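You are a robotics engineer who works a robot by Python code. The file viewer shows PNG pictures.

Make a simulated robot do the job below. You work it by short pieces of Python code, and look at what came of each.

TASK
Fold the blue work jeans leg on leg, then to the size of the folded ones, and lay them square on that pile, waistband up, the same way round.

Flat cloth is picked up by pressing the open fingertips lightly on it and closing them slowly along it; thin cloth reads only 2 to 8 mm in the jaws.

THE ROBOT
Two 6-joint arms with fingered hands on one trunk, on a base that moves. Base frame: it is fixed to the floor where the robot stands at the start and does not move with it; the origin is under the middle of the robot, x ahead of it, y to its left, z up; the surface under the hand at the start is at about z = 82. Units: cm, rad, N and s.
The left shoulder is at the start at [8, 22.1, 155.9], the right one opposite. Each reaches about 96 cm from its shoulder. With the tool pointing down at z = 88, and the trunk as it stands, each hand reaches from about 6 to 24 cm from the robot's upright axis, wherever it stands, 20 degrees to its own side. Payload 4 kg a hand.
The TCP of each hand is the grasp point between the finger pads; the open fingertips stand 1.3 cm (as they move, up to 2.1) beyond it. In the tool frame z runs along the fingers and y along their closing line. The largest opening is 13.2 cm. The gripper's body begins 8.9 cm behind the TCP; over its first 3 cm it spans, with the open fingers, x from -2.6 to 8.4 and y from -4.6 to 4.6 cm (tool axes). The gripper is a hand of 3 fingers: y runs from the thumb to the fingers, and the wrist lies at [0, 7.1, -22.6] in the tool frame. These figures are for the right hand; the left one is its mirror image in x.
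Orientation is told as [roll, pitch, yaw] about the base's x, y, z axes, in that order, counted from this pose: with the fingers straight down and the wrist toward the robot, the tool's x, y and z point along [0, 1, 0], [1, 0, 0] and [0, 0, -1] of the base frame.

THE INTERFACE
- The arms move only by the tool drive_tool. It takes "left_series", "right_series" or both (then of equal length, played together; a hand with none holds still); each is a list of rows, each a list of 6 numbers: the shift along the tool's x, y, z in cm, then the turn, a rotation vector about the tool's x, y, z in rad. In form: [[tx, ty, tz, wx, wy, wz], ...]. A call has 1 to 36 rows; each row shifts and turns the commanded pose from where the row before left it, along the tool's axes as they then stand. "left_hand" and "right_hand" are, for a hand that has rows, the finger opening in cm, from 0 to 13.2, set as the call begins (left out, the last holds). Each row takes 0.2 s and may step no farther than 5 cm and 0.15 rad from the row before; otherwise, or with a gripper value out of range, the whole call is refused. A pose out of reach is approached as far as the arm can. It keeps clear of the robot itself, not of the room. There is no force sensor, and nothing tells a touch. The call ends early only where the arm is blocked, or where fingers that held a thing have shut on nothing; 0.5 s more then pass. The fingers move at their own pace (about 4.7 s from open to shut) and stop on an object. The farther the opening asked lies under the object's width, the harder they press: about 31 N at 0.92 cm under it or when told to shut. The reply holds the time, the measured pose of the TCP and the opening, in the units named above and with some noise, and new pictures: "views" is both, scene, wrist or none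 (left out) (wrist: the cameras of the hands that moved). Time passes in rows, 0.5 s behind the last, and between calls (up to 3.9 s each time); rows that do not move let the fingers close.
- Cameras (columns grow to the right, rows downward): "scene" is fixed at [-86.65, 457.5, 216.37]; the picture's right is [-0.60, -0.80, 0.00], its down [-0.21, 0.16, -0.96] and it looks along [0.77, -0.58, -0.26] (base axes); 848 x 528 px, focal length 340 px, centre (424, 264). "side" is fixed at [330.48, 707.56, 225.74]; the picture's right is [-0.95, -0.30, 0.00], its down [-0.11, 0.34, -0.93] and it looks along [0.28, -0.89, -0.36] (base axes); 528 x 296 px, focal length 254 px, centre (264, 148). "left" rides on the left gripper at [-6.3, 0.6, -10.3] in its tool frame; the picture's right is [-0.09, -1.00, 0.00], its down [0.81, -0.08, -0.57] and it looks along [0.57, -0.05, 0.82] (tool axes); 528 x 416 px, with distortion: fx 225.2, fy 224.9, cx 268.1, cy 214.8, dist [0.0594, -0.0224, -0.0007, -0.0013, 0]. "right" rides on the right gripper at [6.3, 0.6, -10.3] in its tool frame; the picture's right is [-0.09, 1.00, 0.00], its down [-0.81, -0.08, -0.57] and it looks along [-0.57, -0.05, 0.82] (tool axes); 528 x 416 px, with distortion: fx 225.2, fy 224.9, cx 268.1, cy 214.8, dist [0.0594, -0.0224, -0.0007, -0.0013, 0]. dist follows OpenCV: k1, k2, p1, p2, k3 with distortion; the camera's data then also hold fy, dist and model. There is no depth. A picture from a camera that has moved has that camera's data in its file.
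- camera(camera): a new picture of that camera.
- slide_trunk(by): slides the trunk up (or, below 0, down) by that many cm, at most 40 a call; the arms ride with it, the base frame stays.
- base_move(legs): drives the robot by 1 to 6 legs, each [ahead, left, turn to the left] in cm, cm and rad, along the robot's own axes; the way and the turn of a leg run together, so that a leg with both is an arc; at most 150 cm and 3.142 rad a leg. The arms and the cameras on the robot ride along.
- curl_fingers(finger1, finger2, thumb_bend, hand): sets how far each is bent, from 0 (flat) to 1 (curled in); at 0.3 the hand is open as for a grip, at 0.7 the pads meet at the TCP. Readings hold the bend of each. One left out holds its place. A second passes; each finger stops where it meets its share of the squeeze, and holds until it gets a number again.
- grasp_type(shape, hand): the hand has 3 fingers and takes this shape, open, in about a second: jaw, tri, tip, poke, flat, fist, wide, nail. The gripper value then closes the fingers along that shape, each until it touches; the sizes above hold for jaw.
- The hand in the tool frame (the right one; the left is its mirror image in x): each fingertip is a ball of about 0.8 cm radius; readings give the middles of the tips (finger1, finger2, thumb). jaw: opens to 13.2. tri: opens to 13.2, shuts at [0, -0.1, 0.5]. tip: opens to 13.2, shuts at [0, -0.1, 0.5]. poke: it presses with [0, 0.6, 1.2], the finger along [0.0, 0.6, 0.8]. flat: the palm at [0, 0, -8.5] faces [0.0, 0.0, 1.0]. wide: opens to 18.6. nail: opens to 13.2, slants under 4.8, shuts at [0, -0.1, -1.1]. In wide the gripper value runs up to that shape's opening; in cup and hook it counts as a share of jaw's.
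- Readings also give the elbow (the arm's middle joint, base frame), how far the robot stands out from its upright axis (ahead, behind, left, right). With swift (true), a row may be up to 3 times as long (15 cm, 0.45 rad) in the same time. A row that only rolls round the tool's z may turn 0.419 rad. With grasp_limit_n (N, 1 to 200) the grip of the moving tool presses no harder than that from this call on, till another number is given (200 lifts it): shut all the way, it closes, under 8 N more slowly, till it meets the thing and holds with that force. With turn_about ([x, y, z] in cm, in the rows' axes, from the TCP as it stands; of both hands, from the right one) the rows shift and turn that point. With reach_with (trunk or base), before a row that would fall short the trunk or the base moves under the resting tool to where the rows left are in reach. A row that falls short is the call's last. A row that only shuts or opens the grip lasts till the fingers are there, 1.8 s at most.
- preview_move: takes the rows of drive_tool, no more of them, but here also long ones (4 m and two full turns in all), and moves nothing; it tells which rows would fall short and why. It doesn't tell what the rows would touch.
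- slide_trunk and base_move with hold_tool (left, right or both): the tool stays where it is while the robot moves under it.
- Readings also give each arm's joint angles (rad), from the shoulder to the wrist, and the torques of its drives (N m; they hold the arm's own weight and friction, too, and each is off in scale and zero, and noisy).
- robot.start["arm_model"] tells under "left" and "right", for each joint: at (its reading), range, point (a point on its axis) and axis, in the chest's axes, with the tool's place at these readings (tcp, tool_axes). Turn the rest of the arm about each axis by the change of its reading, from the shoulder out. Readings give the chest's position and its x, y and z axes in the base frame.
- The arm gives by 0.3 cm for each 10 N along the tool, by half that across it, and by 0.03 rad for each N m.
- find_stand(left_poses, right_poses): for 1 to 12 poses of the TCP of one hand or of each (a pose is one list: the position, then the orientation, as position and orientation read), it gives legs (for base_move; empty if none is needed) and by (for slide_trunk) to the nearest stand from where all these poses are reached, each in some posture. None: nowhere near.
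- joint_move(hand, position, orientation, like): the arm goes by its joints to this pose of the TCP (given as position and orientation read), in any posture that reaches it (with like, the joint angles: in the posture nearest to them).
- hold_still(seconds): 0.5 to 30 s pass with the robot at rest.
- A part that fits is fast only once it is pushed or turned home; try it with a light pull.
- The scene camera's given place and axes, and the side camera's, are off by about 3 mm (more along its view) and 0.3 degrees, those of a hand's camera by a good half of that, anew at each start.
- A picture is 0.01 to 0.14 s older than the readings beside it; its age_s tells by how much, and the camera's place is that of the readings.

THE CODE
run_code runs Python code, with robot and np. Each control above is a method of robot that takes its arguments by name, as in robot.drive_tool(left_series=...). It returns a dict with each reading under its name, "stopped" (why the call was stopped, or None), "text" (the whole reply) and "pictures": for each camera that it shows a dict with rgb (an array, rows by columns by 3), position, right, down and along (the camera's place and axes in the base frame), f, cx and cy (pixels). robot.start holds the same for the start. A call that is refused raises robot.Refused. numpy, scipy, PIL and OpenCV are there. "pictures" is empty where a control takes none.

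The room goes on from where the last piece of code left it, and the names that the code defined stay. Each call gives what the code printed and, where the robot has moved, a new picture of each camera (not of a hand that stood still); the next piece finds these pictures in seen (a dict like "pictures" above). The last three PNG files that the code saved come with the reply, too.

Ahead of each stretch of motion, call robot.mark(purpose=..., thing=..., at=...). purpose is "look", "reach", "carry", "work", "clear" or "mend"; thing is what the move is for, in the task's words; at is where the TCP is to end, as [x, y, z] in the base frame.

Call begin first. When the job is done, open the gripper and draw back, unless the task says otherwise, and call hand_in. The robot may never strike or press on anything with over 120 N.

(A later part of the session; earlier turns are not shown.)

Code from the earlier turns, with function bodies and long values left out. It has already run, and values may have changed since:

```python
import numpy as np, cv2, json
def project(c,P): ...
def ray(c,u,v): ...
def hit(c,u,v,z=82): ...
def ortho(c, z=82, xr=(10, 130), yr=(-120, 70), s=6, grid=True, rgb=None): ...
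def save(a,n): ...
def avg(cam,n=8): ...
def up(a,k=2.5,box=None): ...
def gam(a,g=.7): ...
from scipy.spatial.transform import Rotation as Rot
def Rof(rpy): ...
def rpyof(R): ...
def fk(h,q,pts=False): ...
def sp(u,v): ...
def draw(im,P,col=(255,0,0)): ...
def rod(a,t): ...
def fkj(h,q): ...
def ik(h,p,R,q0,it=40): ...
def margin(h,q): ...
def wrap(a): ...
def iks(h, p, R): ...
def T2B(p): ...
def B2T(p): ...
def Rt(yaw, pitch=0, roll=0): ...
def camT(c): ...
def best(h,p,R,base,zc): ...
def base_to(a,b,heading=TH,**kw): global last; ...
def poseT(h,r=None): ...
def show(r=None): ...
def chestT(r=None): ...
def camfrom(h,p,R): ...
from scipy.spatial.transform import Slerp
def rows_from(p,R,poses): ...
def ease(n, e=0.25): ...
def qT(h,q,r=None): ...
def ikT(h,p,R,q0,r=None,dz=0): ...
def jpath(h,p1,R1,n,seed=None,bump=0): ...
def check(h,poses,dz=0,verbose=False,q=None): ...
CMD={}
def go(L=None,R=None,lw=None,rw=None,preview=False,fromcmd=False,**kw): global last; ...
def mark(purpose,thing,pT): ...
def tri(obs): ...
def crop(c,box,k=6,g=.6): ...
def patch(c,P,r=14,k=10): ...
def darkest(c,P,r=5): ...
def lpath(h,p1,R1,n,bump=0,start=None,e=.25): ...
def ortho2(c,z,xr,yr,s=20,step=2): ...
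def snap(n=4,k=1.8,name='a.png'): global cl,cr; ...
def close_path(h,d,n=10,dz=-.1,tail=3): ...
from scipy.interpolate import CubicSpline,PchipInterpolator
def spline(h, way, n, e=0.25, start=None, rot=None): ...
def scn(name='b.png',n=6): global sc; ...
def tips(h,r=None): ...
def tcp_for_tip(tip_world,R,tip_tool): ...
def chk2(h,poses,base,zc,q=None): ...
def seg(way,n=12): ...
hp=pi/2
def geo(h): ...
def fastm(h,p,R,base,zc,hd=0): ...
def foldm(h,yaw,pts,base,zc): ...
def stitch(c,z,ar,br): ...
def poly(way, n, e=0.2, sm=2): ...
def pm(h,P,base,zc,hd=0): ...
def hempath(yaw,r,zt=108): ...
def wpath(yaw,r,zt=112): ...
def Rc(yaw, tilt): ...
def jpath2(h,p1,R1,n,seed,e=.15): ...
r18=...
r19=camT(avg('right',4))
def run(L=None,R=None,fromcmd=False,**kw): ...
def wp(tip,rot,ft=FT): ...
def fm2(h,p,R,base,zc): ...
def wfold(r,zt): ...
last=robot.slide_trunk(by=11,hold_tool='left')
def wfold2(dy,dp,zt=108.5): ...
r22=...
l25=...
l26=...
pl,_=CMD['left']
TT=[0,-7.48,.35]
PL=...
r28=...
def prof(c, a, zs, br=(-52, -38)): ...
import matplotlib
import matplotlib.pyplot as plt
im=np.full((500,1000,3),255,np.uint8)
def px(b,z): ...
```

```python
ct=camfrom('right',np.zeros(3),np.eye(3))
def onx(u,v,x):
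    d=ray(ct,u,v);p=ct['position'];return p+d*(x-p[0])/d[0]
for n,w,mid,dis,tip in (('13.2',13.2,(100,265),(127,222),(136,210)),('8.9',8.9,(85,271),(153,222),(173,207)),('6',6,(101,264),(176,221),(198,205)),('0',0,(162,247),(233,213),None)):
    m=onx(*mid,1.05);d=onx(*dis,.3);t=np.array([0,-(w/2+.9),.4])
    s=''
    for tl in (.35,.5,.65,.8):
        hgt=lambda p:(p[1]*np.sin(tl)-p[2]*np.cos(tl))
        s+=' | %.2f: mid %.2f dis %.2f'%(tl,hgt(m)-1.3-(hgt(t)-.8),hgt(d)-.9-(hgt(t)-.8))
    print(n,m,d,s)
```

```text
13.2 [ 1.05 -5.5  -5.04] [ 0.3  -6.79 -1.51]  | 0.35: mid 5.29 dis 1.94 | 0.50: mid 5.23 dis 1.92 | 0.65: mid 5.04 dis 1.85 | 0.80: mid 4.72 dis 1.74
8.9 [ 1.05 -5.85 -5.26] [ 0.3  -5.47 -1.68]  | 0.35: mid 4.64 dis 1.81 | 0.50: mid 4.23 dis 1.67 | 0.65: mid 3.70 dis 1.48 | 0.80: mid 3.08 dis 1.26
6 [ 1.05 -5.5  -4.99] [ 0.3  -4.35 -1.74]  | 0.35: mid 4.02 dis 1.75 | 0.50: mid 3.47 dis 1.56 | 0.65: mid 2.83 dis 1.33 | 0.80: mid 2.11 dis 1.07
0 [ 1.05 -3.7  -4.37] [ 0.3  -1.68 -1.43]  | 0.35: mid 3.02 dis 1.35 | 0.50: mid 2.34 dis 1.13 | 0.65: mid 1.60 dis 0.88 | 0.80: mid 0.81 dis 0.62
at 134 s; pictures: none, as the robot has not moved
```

```python
def lpathR(h,way,n,e=.2):
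    # way: list of (p,R); spline through positions, slerp through rotations
    t=np.linspace(0,1,len(way));cp=PchipInterpolator(t,np.array([w[0] for w in way],float));sl=Slerp(t,Rot.from_matrix(np.array([w[1] for w in way])))
    return [(cp(s),sl(min(1,s)).as_matrix()) for s in ease(n,e)]
TR=np.array([0,-4.15,.4])
Rs=Rc(hp,1.0)
PL=lpathR('left',[poseT('left'),([44,-33,100],Rt(-hp-.2,0,-.3)),([38,-16,104],Rt(-2.05,0,-.15)),([35,-6,106],Rt(-2.3,0,-.1))],18)
PR=lpathR('right',[poseT('right'),([38.3,-64,93],Rc(hp,.75)),(tcp_for_tip([38.5,-52.5,85.2],Rc(hp,.95),TR),Rc(hp,.95)),(tcp_for_tip([38.5,-49.5,83.0],Rs,TR),Rs)],18)
check('left',PL);check('right',PR)
mark('reach','folded blue work jeans, waistband end',tcp_for_tip([38.5,-43,82.85],Rs,TR))
if run(PL,PR,rw=6.5):
    l29,r29=snap();print(tips('right'))
    save(np.hstack([ortho2(l29,z,(18,58),(-54,-2),12) for z in (83,84.5)]),'b.png')
```

```text
left min margin 0.13 at row 17 max dq 0.14 end q [ 0.58 -0.3   2.29 -0.1  -1.37 -2.87] min z 94.7
right min margin 0.36 at row 0 max dq 0.08 end q [-0.15 -0.16  1.45  0.31 -1.26 -1.51] min z 86.7
left 18 max step 3.92 0.062
right 18 max step 3.37 0.039
every row is in reach
left fingertips at the last pose, as now bent (base frame): [[27.7, -13.9, 105.8], [29.3, -15.7, 105.9], [39.6, -4.9, 104.8]]
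right fingertips at the last pose, as now bent (base frame): [[32.0, -48.2, 90.8], [34.4, -48.4, 90.9], [32.6, -54.1, 81.9]]
t 138.3 stopped None base [  1.2  -45.04] -0.002 chest z 155.38
  left [ 34.94  -5.93 105.79] [ 0.07 -0.08 -2.3 ] w 12.99 q [ 0.6  -0.3   2.29 -0.09 -1.37 -2.88] tau [-0.99  5.09  7.13 -0.16  0.44  0.02]
  right [ 38.35 -47.56  86.68] [ 0.   -0.99  1.57] w 6.39 q [-0.15 -0.17  1.46  0.31 -1.27 -1.51] tau [0.96 6.01 6.7  0.41 0.14 0.  ]
[[ 37.13 -44.94  89.77]
 [ 39.5  -44.98  89.74]
 [ 38.42 -49.41  82.98]]
at 138 s; pictures: scene, right, left, side, a.png, b.png
```

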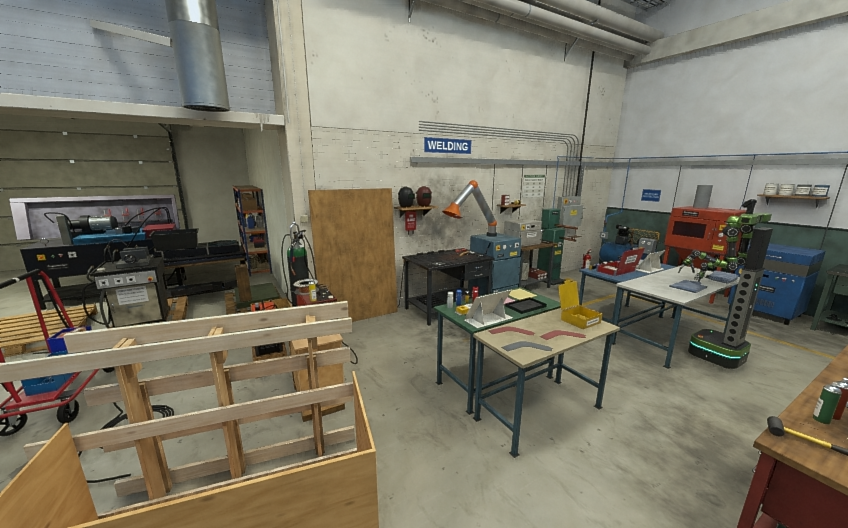

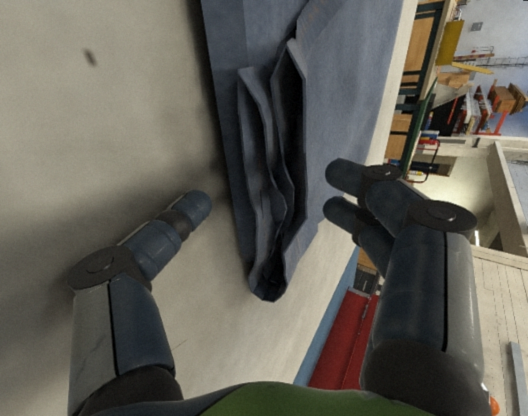

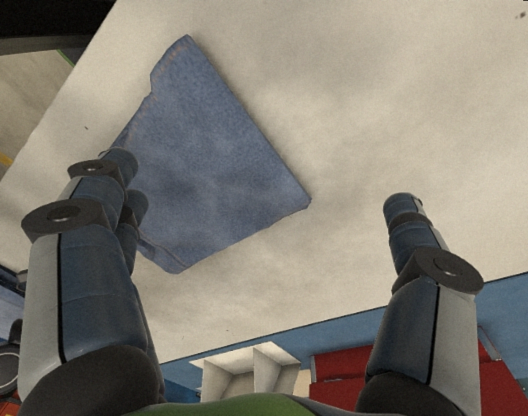

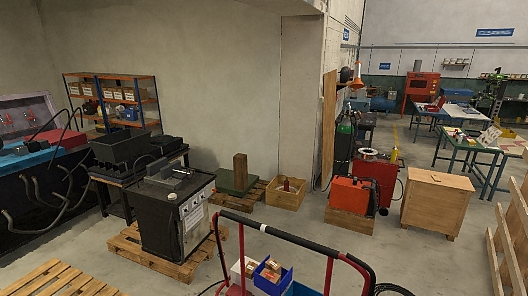

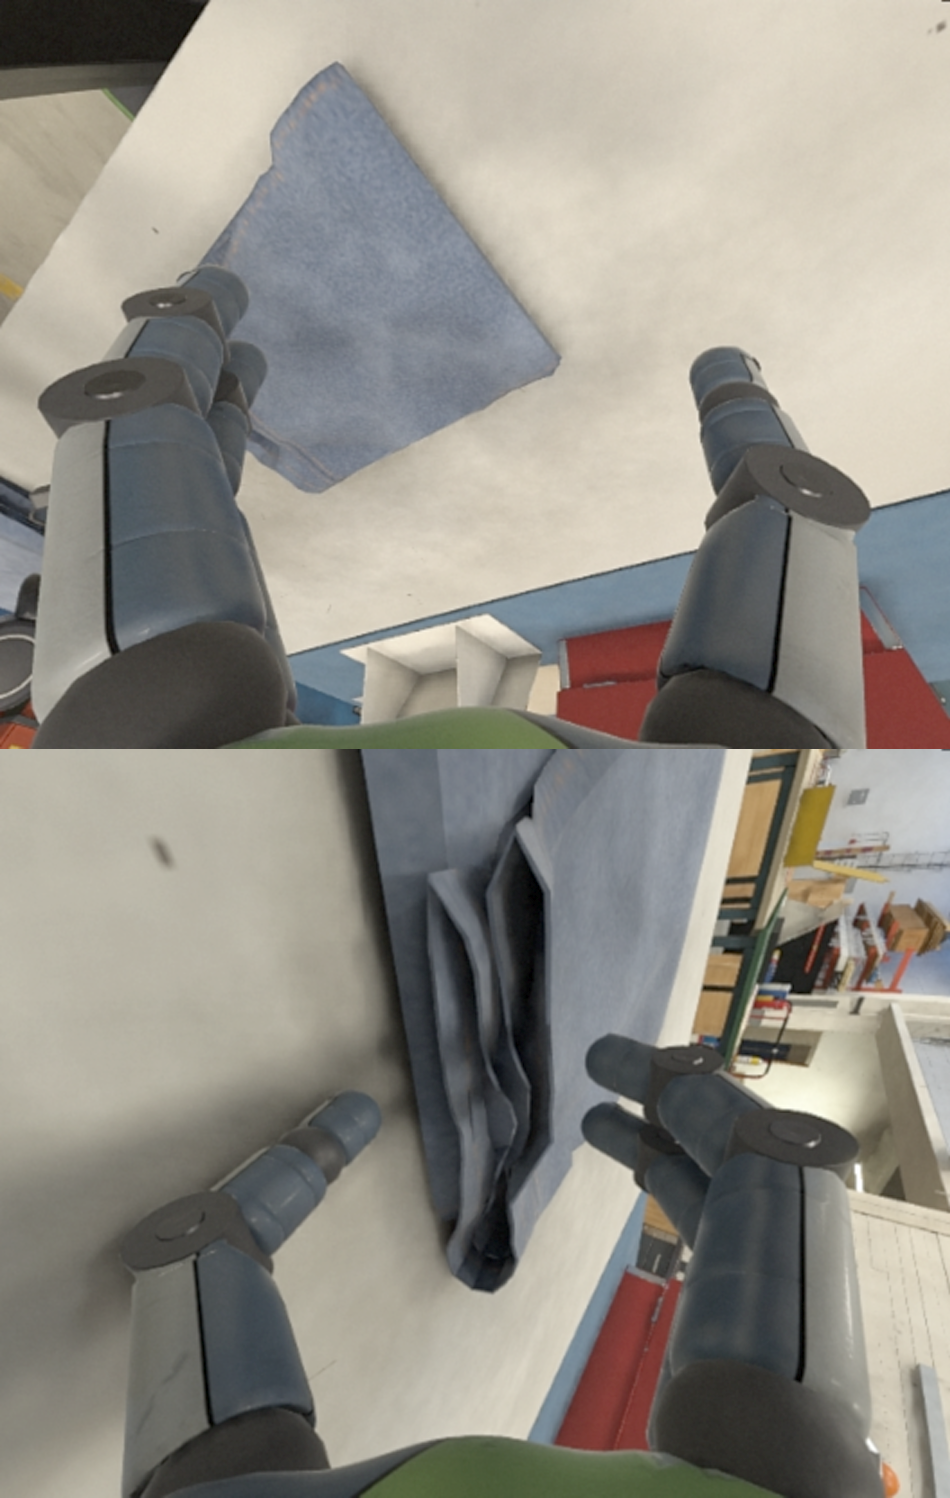

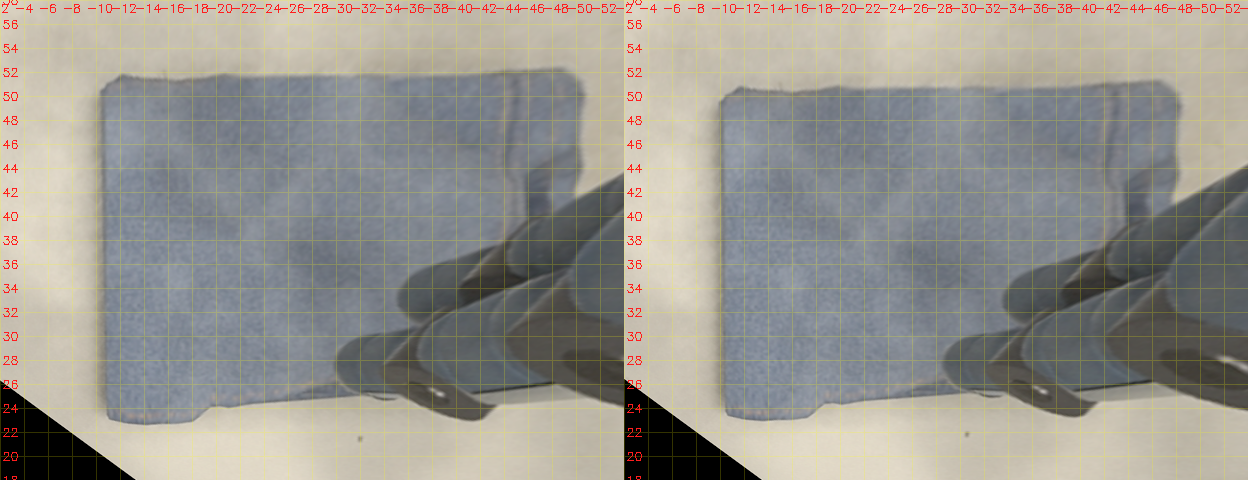

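```python
pr,_=CMD['right']
PR=lpathR('right',[(pr,Rs),(tcp_for_tip([38.5,-47.8,82.8],Rs,TR),Rs),(tcp_for_tip([38.5,-45.3,82.78],Rs,TR),Rs),(tcp_for_tip([38.5,-42.8,82.78],Rs,TR),Rs)],11,e=.2)
if run(None,PR,fromcmd=True):
    l30,r30=snap();print(tips('right'))
    save(np.hstack([ortho2(c,84.5,(18,58),(-54,-2),12) for c in (l29,l30)]),'b.png')
```

```text
right 11 max step 0.83 0.0
every row is in reach
right fingertips at the last pose, as now bent (base frame): [[32.6, -42.1, 89.6], [35.0, -42.4, 89.6], [33.3, -46.7, 82.8]]
t 140.9 stopped None base [  1.2  -45.04] -0.002 chest z 155.38
  left [ 34.94  -5.96 105.79] [ 0.07 -0.08 -2.3 ] w 12.99 q [ 0.6  -0.3   2.29 -0.09 -1.37 -2.88] tau [-0.77  3.92  7.43 -0.25  0.34 -0.03]
  right [ 38.34 -40.94  86.53] [ 0.   -0.99  1.57] w 6.41 q [-0.37 -0.12  1.42  0.29 -1.21 -1.3 ] tau [-0.46  6.23  6.32  0.46  0.17  0.05]
[[ 37.11 -38.3   89.6 ]
 [ 39.48 -38.34  89.57]
 [ 38.41 -42.81  82.84]]
at 141 s; pictures: scene, right, side, a.png, b.png
```

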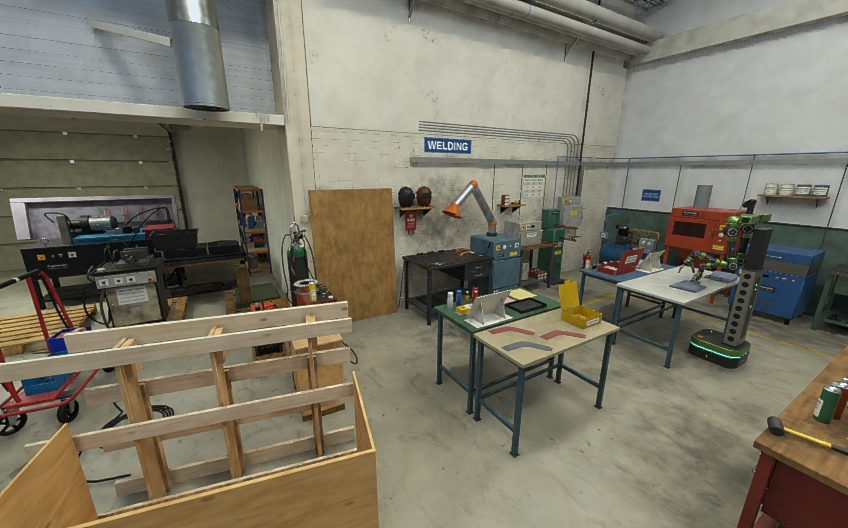

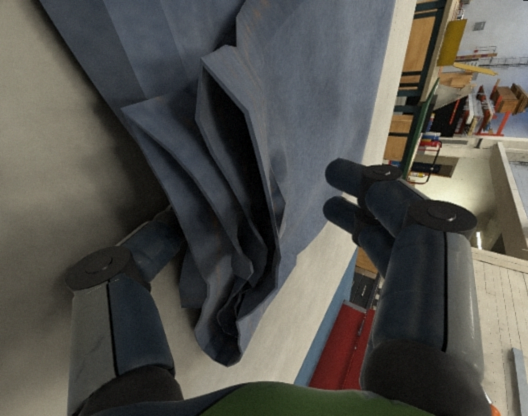

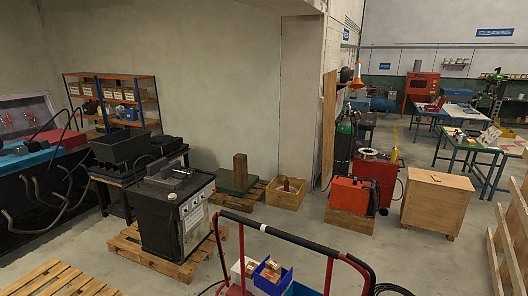

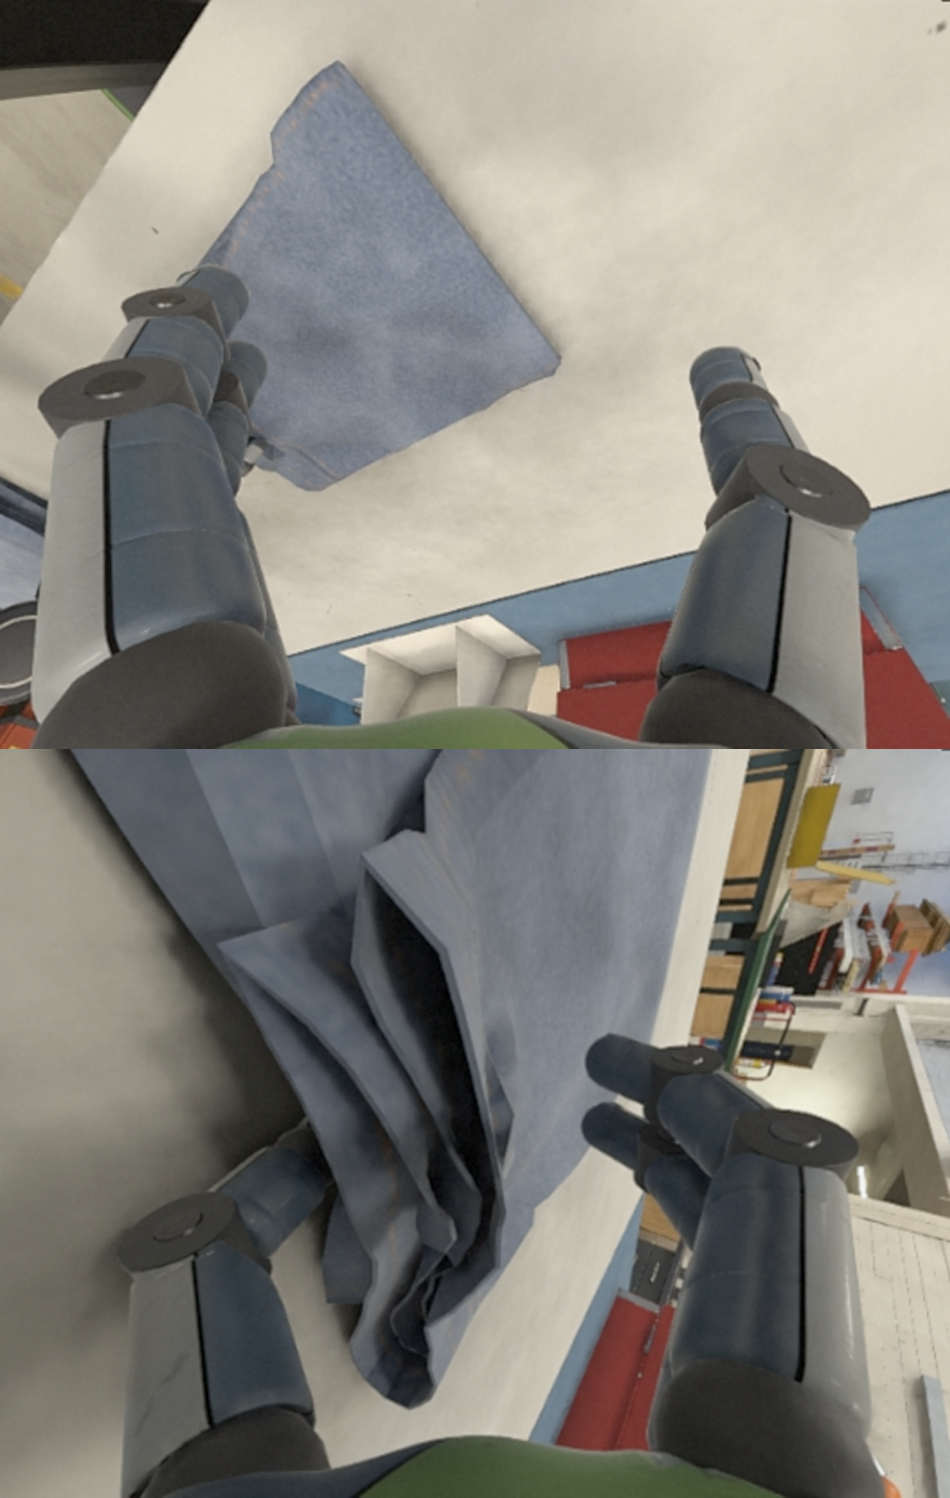

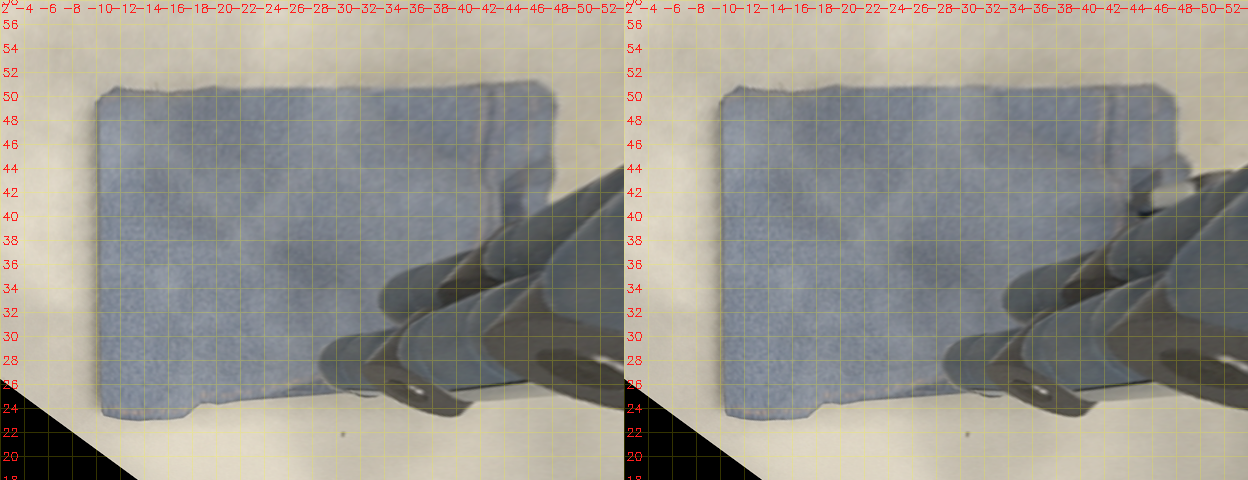

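```python
def over(c,lines,k=2.4,g=.45):
    a=gam(up(c['rgb'],k),g).copy()
    for P,col in lines:
        q=project(c,P);q=q[~np.isnan(q).any(1)];q=((q+.5)*k).astype(int)
        for p in q: cv2.circle(a,tuple(map(int,p)),2,col,-1)
    return a
A=np.arange(26,47.1,1.)
L=[([[a,-46.2,83.1] for a in A],(255,0,0)),([[a,-46.2,85] for a in A],(0,255,0)),([[a,-42.5,83.1] for a in A],(255,255,0))]
save(np.hstack([over(r29,L)[:,100:800],over(r30,L)[:,50:750]]),'a.png')
```

```text
at 141 s; pictures: a.png
```

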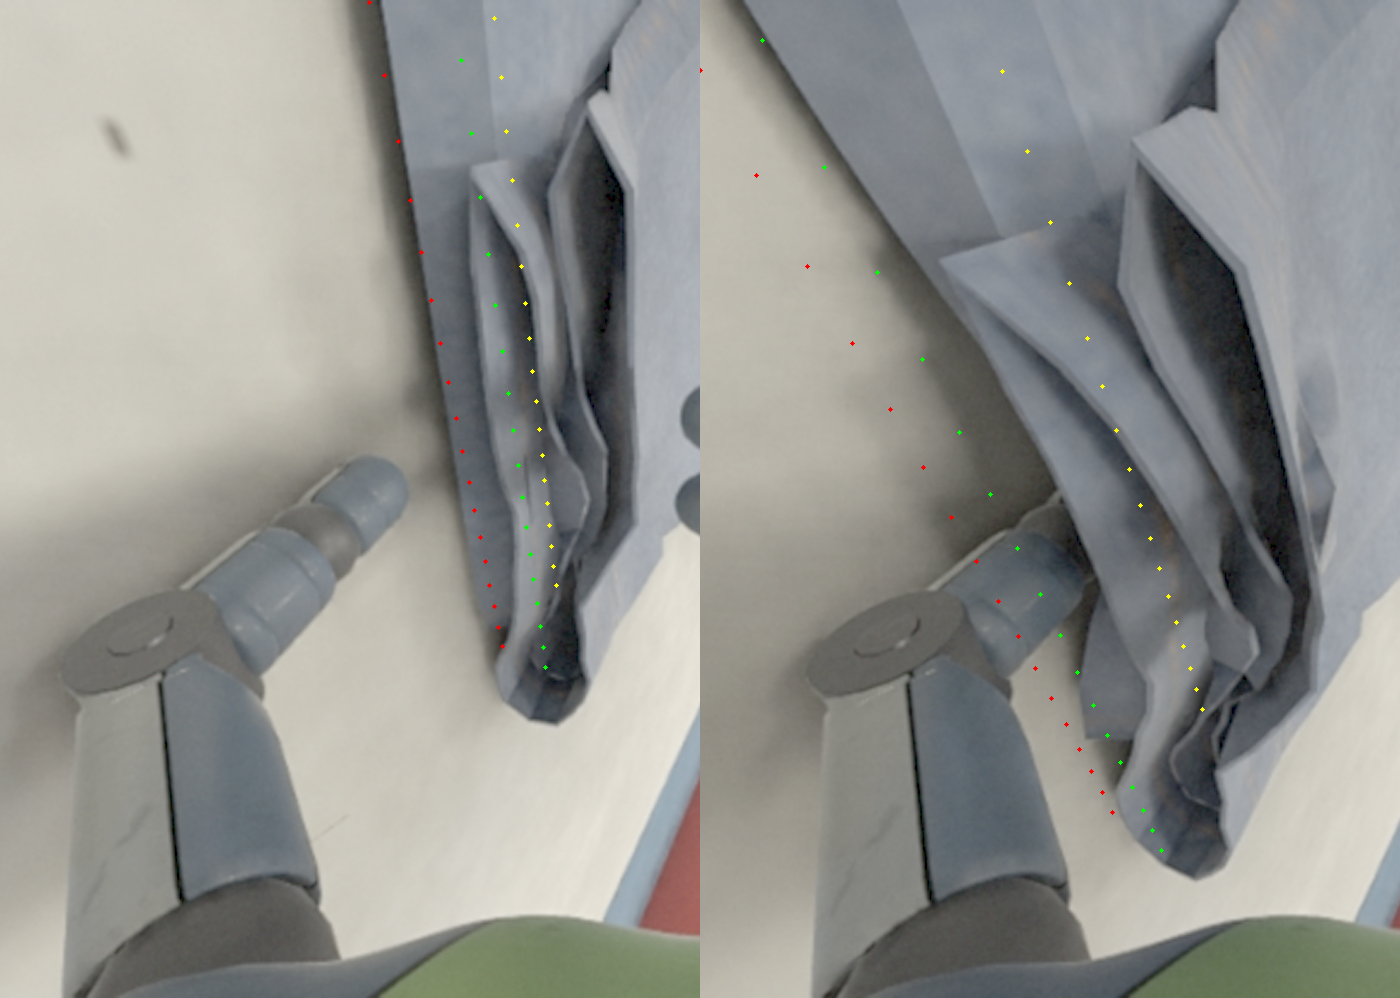

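```python
pr,_=CMD['right']
PR=[(pr+[0,min(1,(i+1)/3)*1.0,0],Rs) for i in range(3)]
go(None,PR,fromcmd=True)
go(None,[PR[-1]]*11,rw=0,fromcmd=True,grasp_limit_n=26)
print(last['right_fingertips'],tips('right'))
r31=camT(avg('right',4));save(gam(up(r31['rgb'],2),.55),'b.png')
pr,_=CMD['right']
PR=lpathR('right',[(pr,Rs),(pr+[0,0,4],Rs),(pr+[0,0,9],Rc(hp,.9))],8,e=.3)
mark('carry','folded blue work jeans',[33,-94,90])
if run(None,PR,fromcmd=True):
    l32,r32=snap();scn('c.png');print(last['right_fingertips'])
```

```text
t 141.8 stopped None base [  1.2  -45.04] -0.002 chest z 155.38
  left [ 34.92  -5.96 105.8 ] [ 0.07 -0.08 -2.3 ] w 12.99 q [ 0.6  -0.3   2.29 -0.09 -1.37 -2.88] tau [-0.84  4.51  7.19 -0.27  0.37 -0.07]
  right [ 38.31 -40.01  86.54] [ 0.   -0.99  1.57] w 6.43 q [-0.4  -0.11  1.41  0.29 -1.2  -1.27] tau [-0.34  7.01  5.78  0.48  0.32  0.08]
t 147.4 stopped None base [  1.2  -45.04] -0.002 chest z 155.38
  left [ 34.96  -5.92 105.78] [ 0.07 -0.08 -2.3 ] w 12.99 q [ 0.6  -0.3   2.29 -0.09 -1.37 -2.88] tau [-0.68  4.44  7.68 -0.22  0.47 -0.03]
  right [ 38.34 -39.86  86.49] [-0.   -1.    1.58] w 0.92 q [-0.4  -0.11  1.41  0.3  -1.19 -1.28] tau [ 0.55  7.33  6.95  0.5   0.3  -0.01]
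[[1.2, 0.39, 0.59], [-1.28, 0.62, 0.61], [-0.05, -2.26, 0.4]] [[ 37.14 -39.16  86.5 ]
 [ 39.62 -39.    86.68]
 [ 38.39 -40.75  84.37]]
right 8 max step 1.59 0.032
every row is in reach
right fingertips at the last pose, as now bent (base frame): [[32.5, -43.0, 95.4], [34.9, -43.1, 95.6], [33.5, -44.9, 93.4]]
t 150.0 stopped None base [  1.2  -45.04] -0.002 chest z 155.37
  left [ 34.97  -5.87 105.8 ] [ 0.07 -0.08 -2.3 ] w 12.99 q [ 0.6  -0.3   2.29 -0.09 -1.37 -2.88] tau [-0.82  4.3   6.78 -0.24  0.48 -0.03]
  right [ 38.29 -39.75  95.45] [ 0.   -0.9   1.57] w 0.94 q [-0.46 -0.15  1.76  0.18 -1.52 -1.12] tau [0.51 8.25 9.1  0.46 0.28 0.05]
[[1.2, 0.39, 0.59], [-1.28, 0.62, 0.61], [-0.05, -2.26, 0.4]]
at 150 s; pictures: scene, right, side, b.png, a.png, c.png
```

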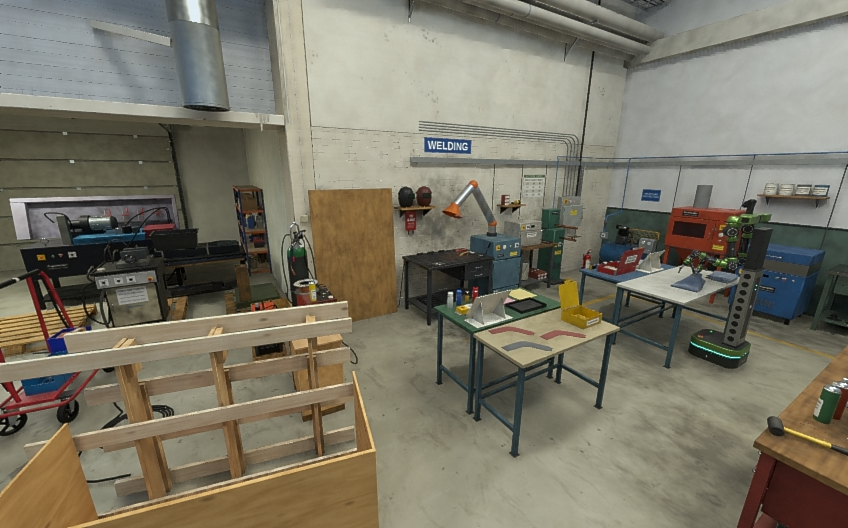

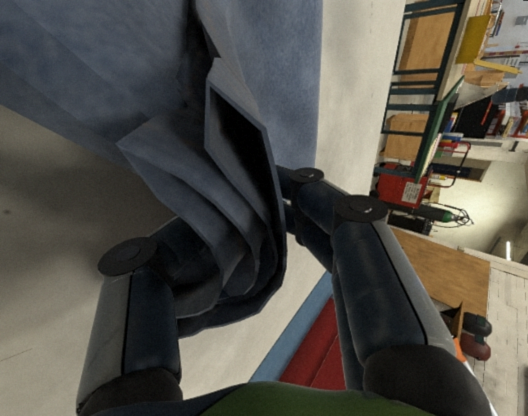

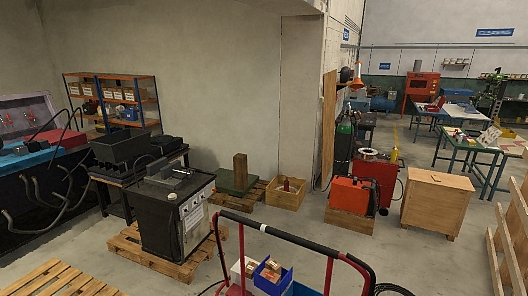

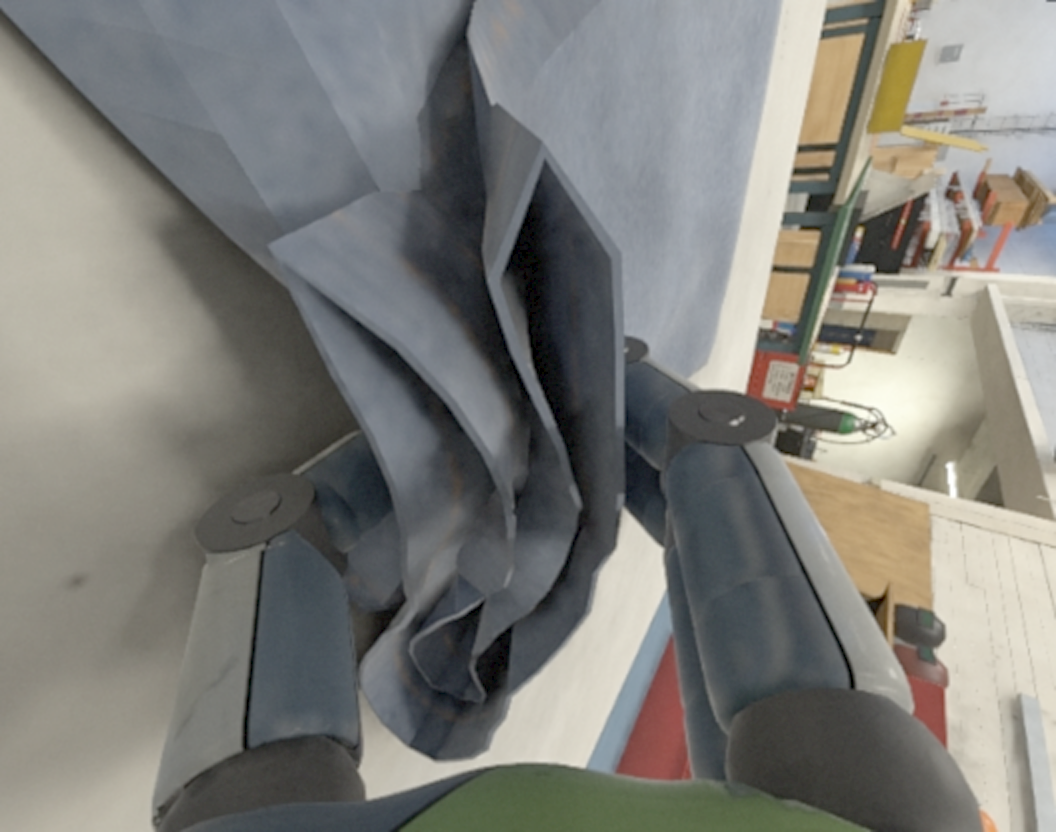

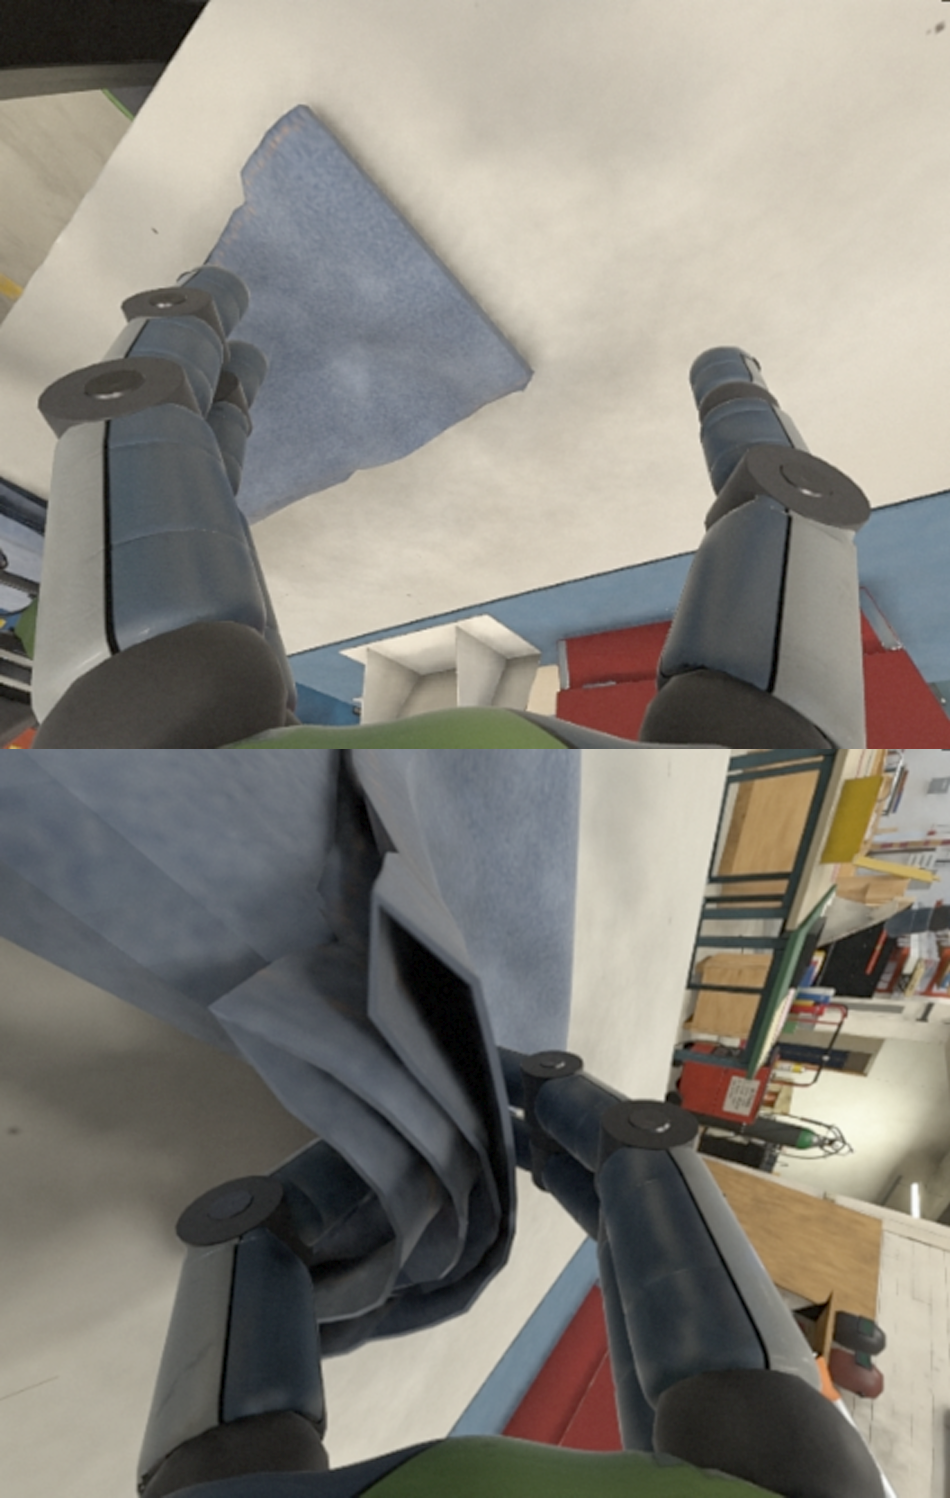

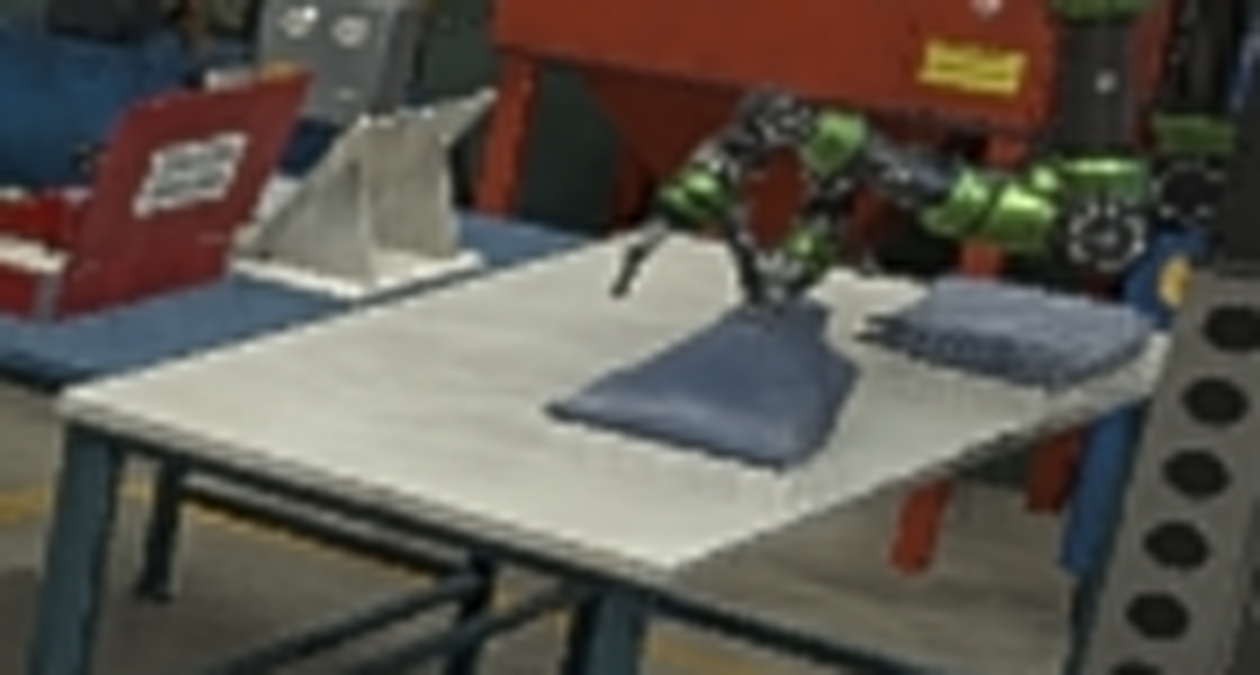

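```python
base=(1.2,-45.04)
for p,y in [([42,-41,118],1.45),([52,-55,119],.75),([58,-60,119],.75),([55,-75,120],0),([62,-75,120],0),([46,-98,122],-.8),([52,-100,122],-.8),([33,-115,121],-1.53),([33,-122,120],-1.53),([32,-105,103],-1.53),([32,-95,91],-1.53)]:
    print(p,y,[[round(float(fm2('right',p,Rc(y,t),base,zc)),2) for t in (.7,.9,1.1,1.3)] for zc in (155.4,158.3)])
```

```text
[42, -41, 118] 1.45 [[-0.33, -0.16, 0.02, 0.2], [-0.24, -0.07, 0.1, 0.27]]
[52, -55, 119] 0.75 [[-0.35, -0.14, 0.1, 0.29], [-0.27, -0.05, 0.19, 0.35]]
[58, -60, 119] 0.75 [[-0.3, -0.12, 0.09, 0.31], [-0.22, -0.04, 0.17, 0.39]]
[55, -75, 120] 0 [[-0.38, -0.14, 0.14, 0.24], [-0.29, -0.05, 0.24, 0.3]]
[62, -75, 120] 0 [[-0.3, -0.09, 0.17, 0.42], [-0.22, -0.0, 0.26, 0.48]]
[46, -98, 122] -0.8 [[-0.42, -0.19, 0.08, 0.23], [-0.33, -0.1, 0.18, 0.29]]
[52, -100, 122] -0.8 [[-0.34, -0.14, 0.11, 0.4], [-0.27, -0.05, 0.2, 0.45]]
[33, -115, 121] -1.53 [[-0.31, -0.12, 0.11, 0.36], [-0.24, -0.04, 0.19, 0.44]]
[33, -122, 120] -1.53 [[-0.19, -0.01, 0.2, 0.45], [-0.12, 0.06, 0.28, 0.52]]
[32, -105, 103] -1.53 [[0.12, 0.34, 0.54, 0.52], [0.21, 0.43, 0.51, 0.49]]
[32, -95, 91] -1.53 [[0.48, 0.48, 0.45, 0.41], [0.45, 0.44, 0.42, 0.37]]
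at 150 s; pictures: none, as the robot has not moved
```

```python
pr,Rr=CMD['right']
def cpath(way,n,e=.2):
    P=np.array([np.r_[w[0],w[1]] for w in way],float);t=np.linspace(0,1,len(way))
    f=CubicSpline(t,P,bc_type='natural');return [(f(s)[:3],Rc(*f(s)[3:])) for s in ease(n,e)]
PR=cpath([(pr,(hp,.9)),([38.8,-38,103.5],(hp,.98)),([40,-37.5,111.5],(hp,1.1)),([43,-41,119],(1.42,1.2))],16,e=.3)
check('right',PR)
if run(None,PR,fromcmd=True):
    l33,r33=snap();scn('c.png');print(last['right_fingertips'])
    sd=avg('side',6);save(up(sd['rgb'],14,(430,80,500,125)),'b.png')
```

```text
right min margin 0.09 at row 15 max dq 0.04 end q [-0.24 -0.05  2.22  0.49 -1.91 -0.95] min z 96.0
right 16 max step 2.08 0.041
every row is in reach
right fingertips at the last pose, as now bent (base frame): [[37.0, -44.4, 119.1], [39.4, -44.9, 119.3], [37.9, -45.8, 116.7]]
t 154.3 stopped None base [  1.2  -45.04] -0.002 chest z 155.37
  left [ 34.96  -5.9  105.8 ] [ 0.07 -0.08 -2.3 ] w 12.99 q [ 0.6  -0.31  2.29 -0.09 -1.37 -2.88] tau [-1.2   3.36  6.92 -0.15  0.41  0.06]
  right [ 42.83 -40.89 118.95] [-0.   -1.19  1.43] w 1.02 q [-0.26 -0.06  2.23  0.48 -1.92 -0.94] tau [0.48 9.62 9.4  1.49 1.31 0.01]
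[[1.22, 0.55, 0.64], [-1.25, 0.8, 0.72], [-0.04, -2.19, 0.3]]
at 157 s; pictures: scene, right, side, a.png, c.png, b.png
```

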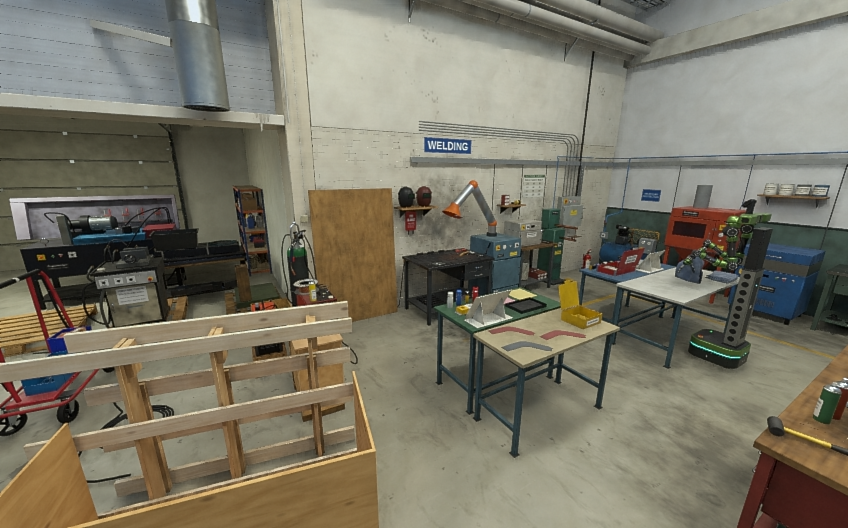

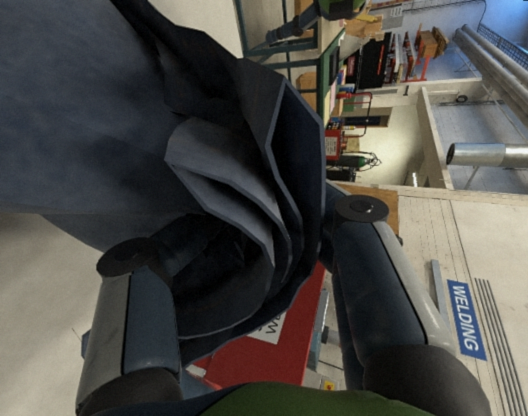

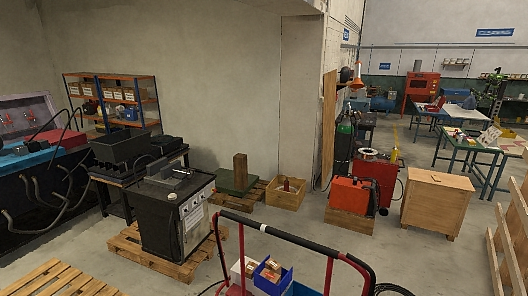

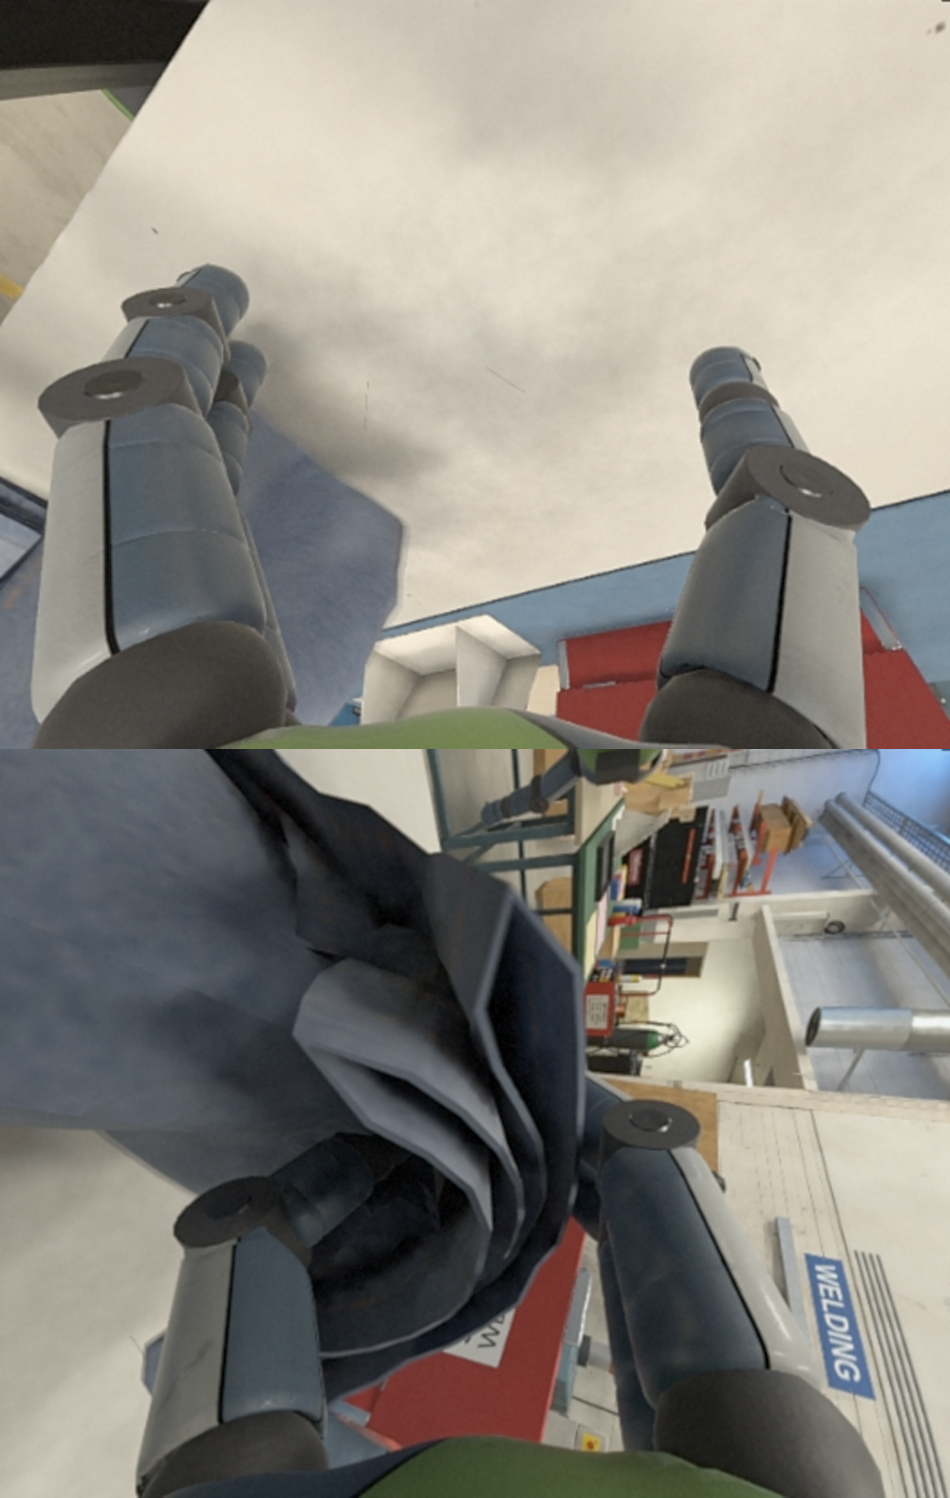

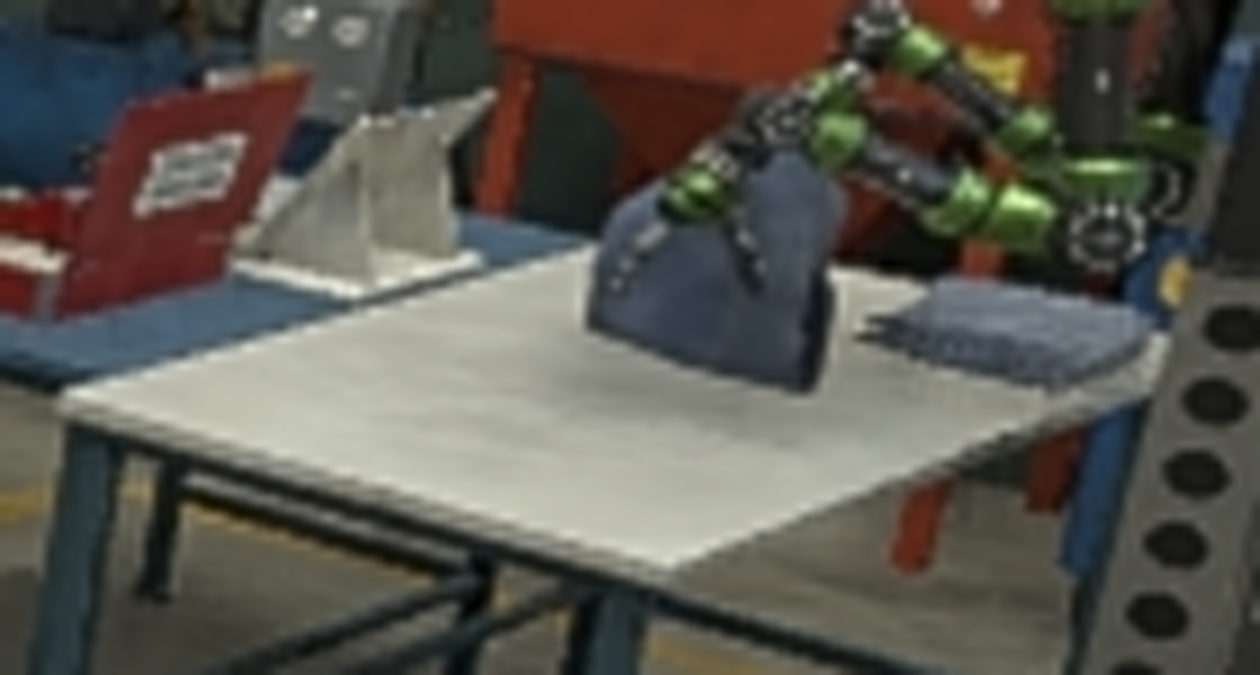

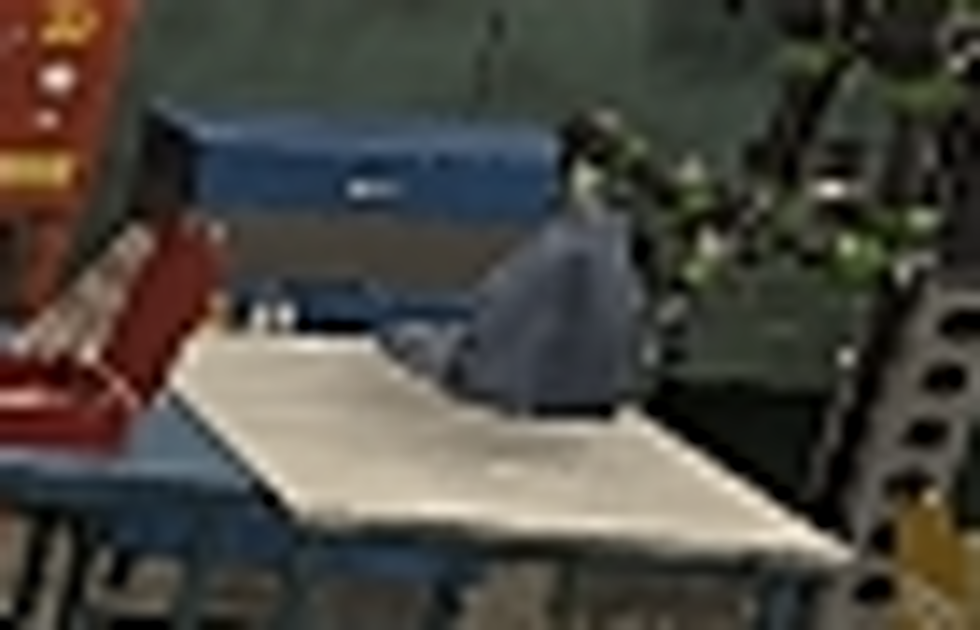

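```python
scp=camT(sc);sdp=camT(sd)
def s9(u,v): return (610+(u+.5)/9-.5,240+(v+.5)/9-.5)
far=tri([(scp,*s9(588,326)),(l33,223.5,290.5)]);print('far tail corner',far)
p0,R0_=poseT('right')
for b in (-44,-40,-36,-32):
    d=ray(scp,*s9(812,392));t=(b-scp['position'][1])/d[1];print('near tail corner if b=',b,scp['position']+d*t)
d1=ray(l33,140,229);
for z in (88,89,90,91): print(z,'tail edge',hit(l33,140,229,z),hit(l33,190,266,z),hit(l33,223.5,290.5,z))
print(p0)
# scene-camera bias from known points
for P,uv in (([16.2,33.3,82.05],s9(668,568)),([89.8,33.3,82.05],s9(58,400))):
    print(project(scp,P),uv)
```

```text
far tail corner (array([ 56.39, -34.72,  89.81]), [[-0.0, -0.1], [-0.3, -0.4]])
near tail corner if b= -44 [ 32.62 -44.    85.27]
near tail corner if b= -40 [ 31.24 -40.    86.34]
near tail corner if b= -36 [ 29.85 -36.    87.41]
near tail corner if b= -32 [ 28.47 -32.    88.49]
88 tail edge [ 36.94 -36.98  88.  ] [ 48.6  -37.18  88.  ] [ 58.4  -37.15  88.  ]
89 tail edge [ 36.68 -35.68  89.  ] [ 47.92 -35.87  89.  ] [ 57.37 -35.84  89.  ]
90 tail edge [ 36.42 -34.37  90.  ] [ 47.25 -34.56  90.  ] [ 56.34 -34.54  90.  ]
91 tail edge [ 36.17 -33.07  91.  ] [ 46.57 -33.25  91.  ] [ 55.3  -33.23  91.  ]
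[ 42.83 -40.89 118.95]
[683.61 301.73] (683.7777777777778, 302.6666666666667)
[616.38 282.98] (616.0, 284.0)
at 157 s; pictures: none, as the robot has not moved
```

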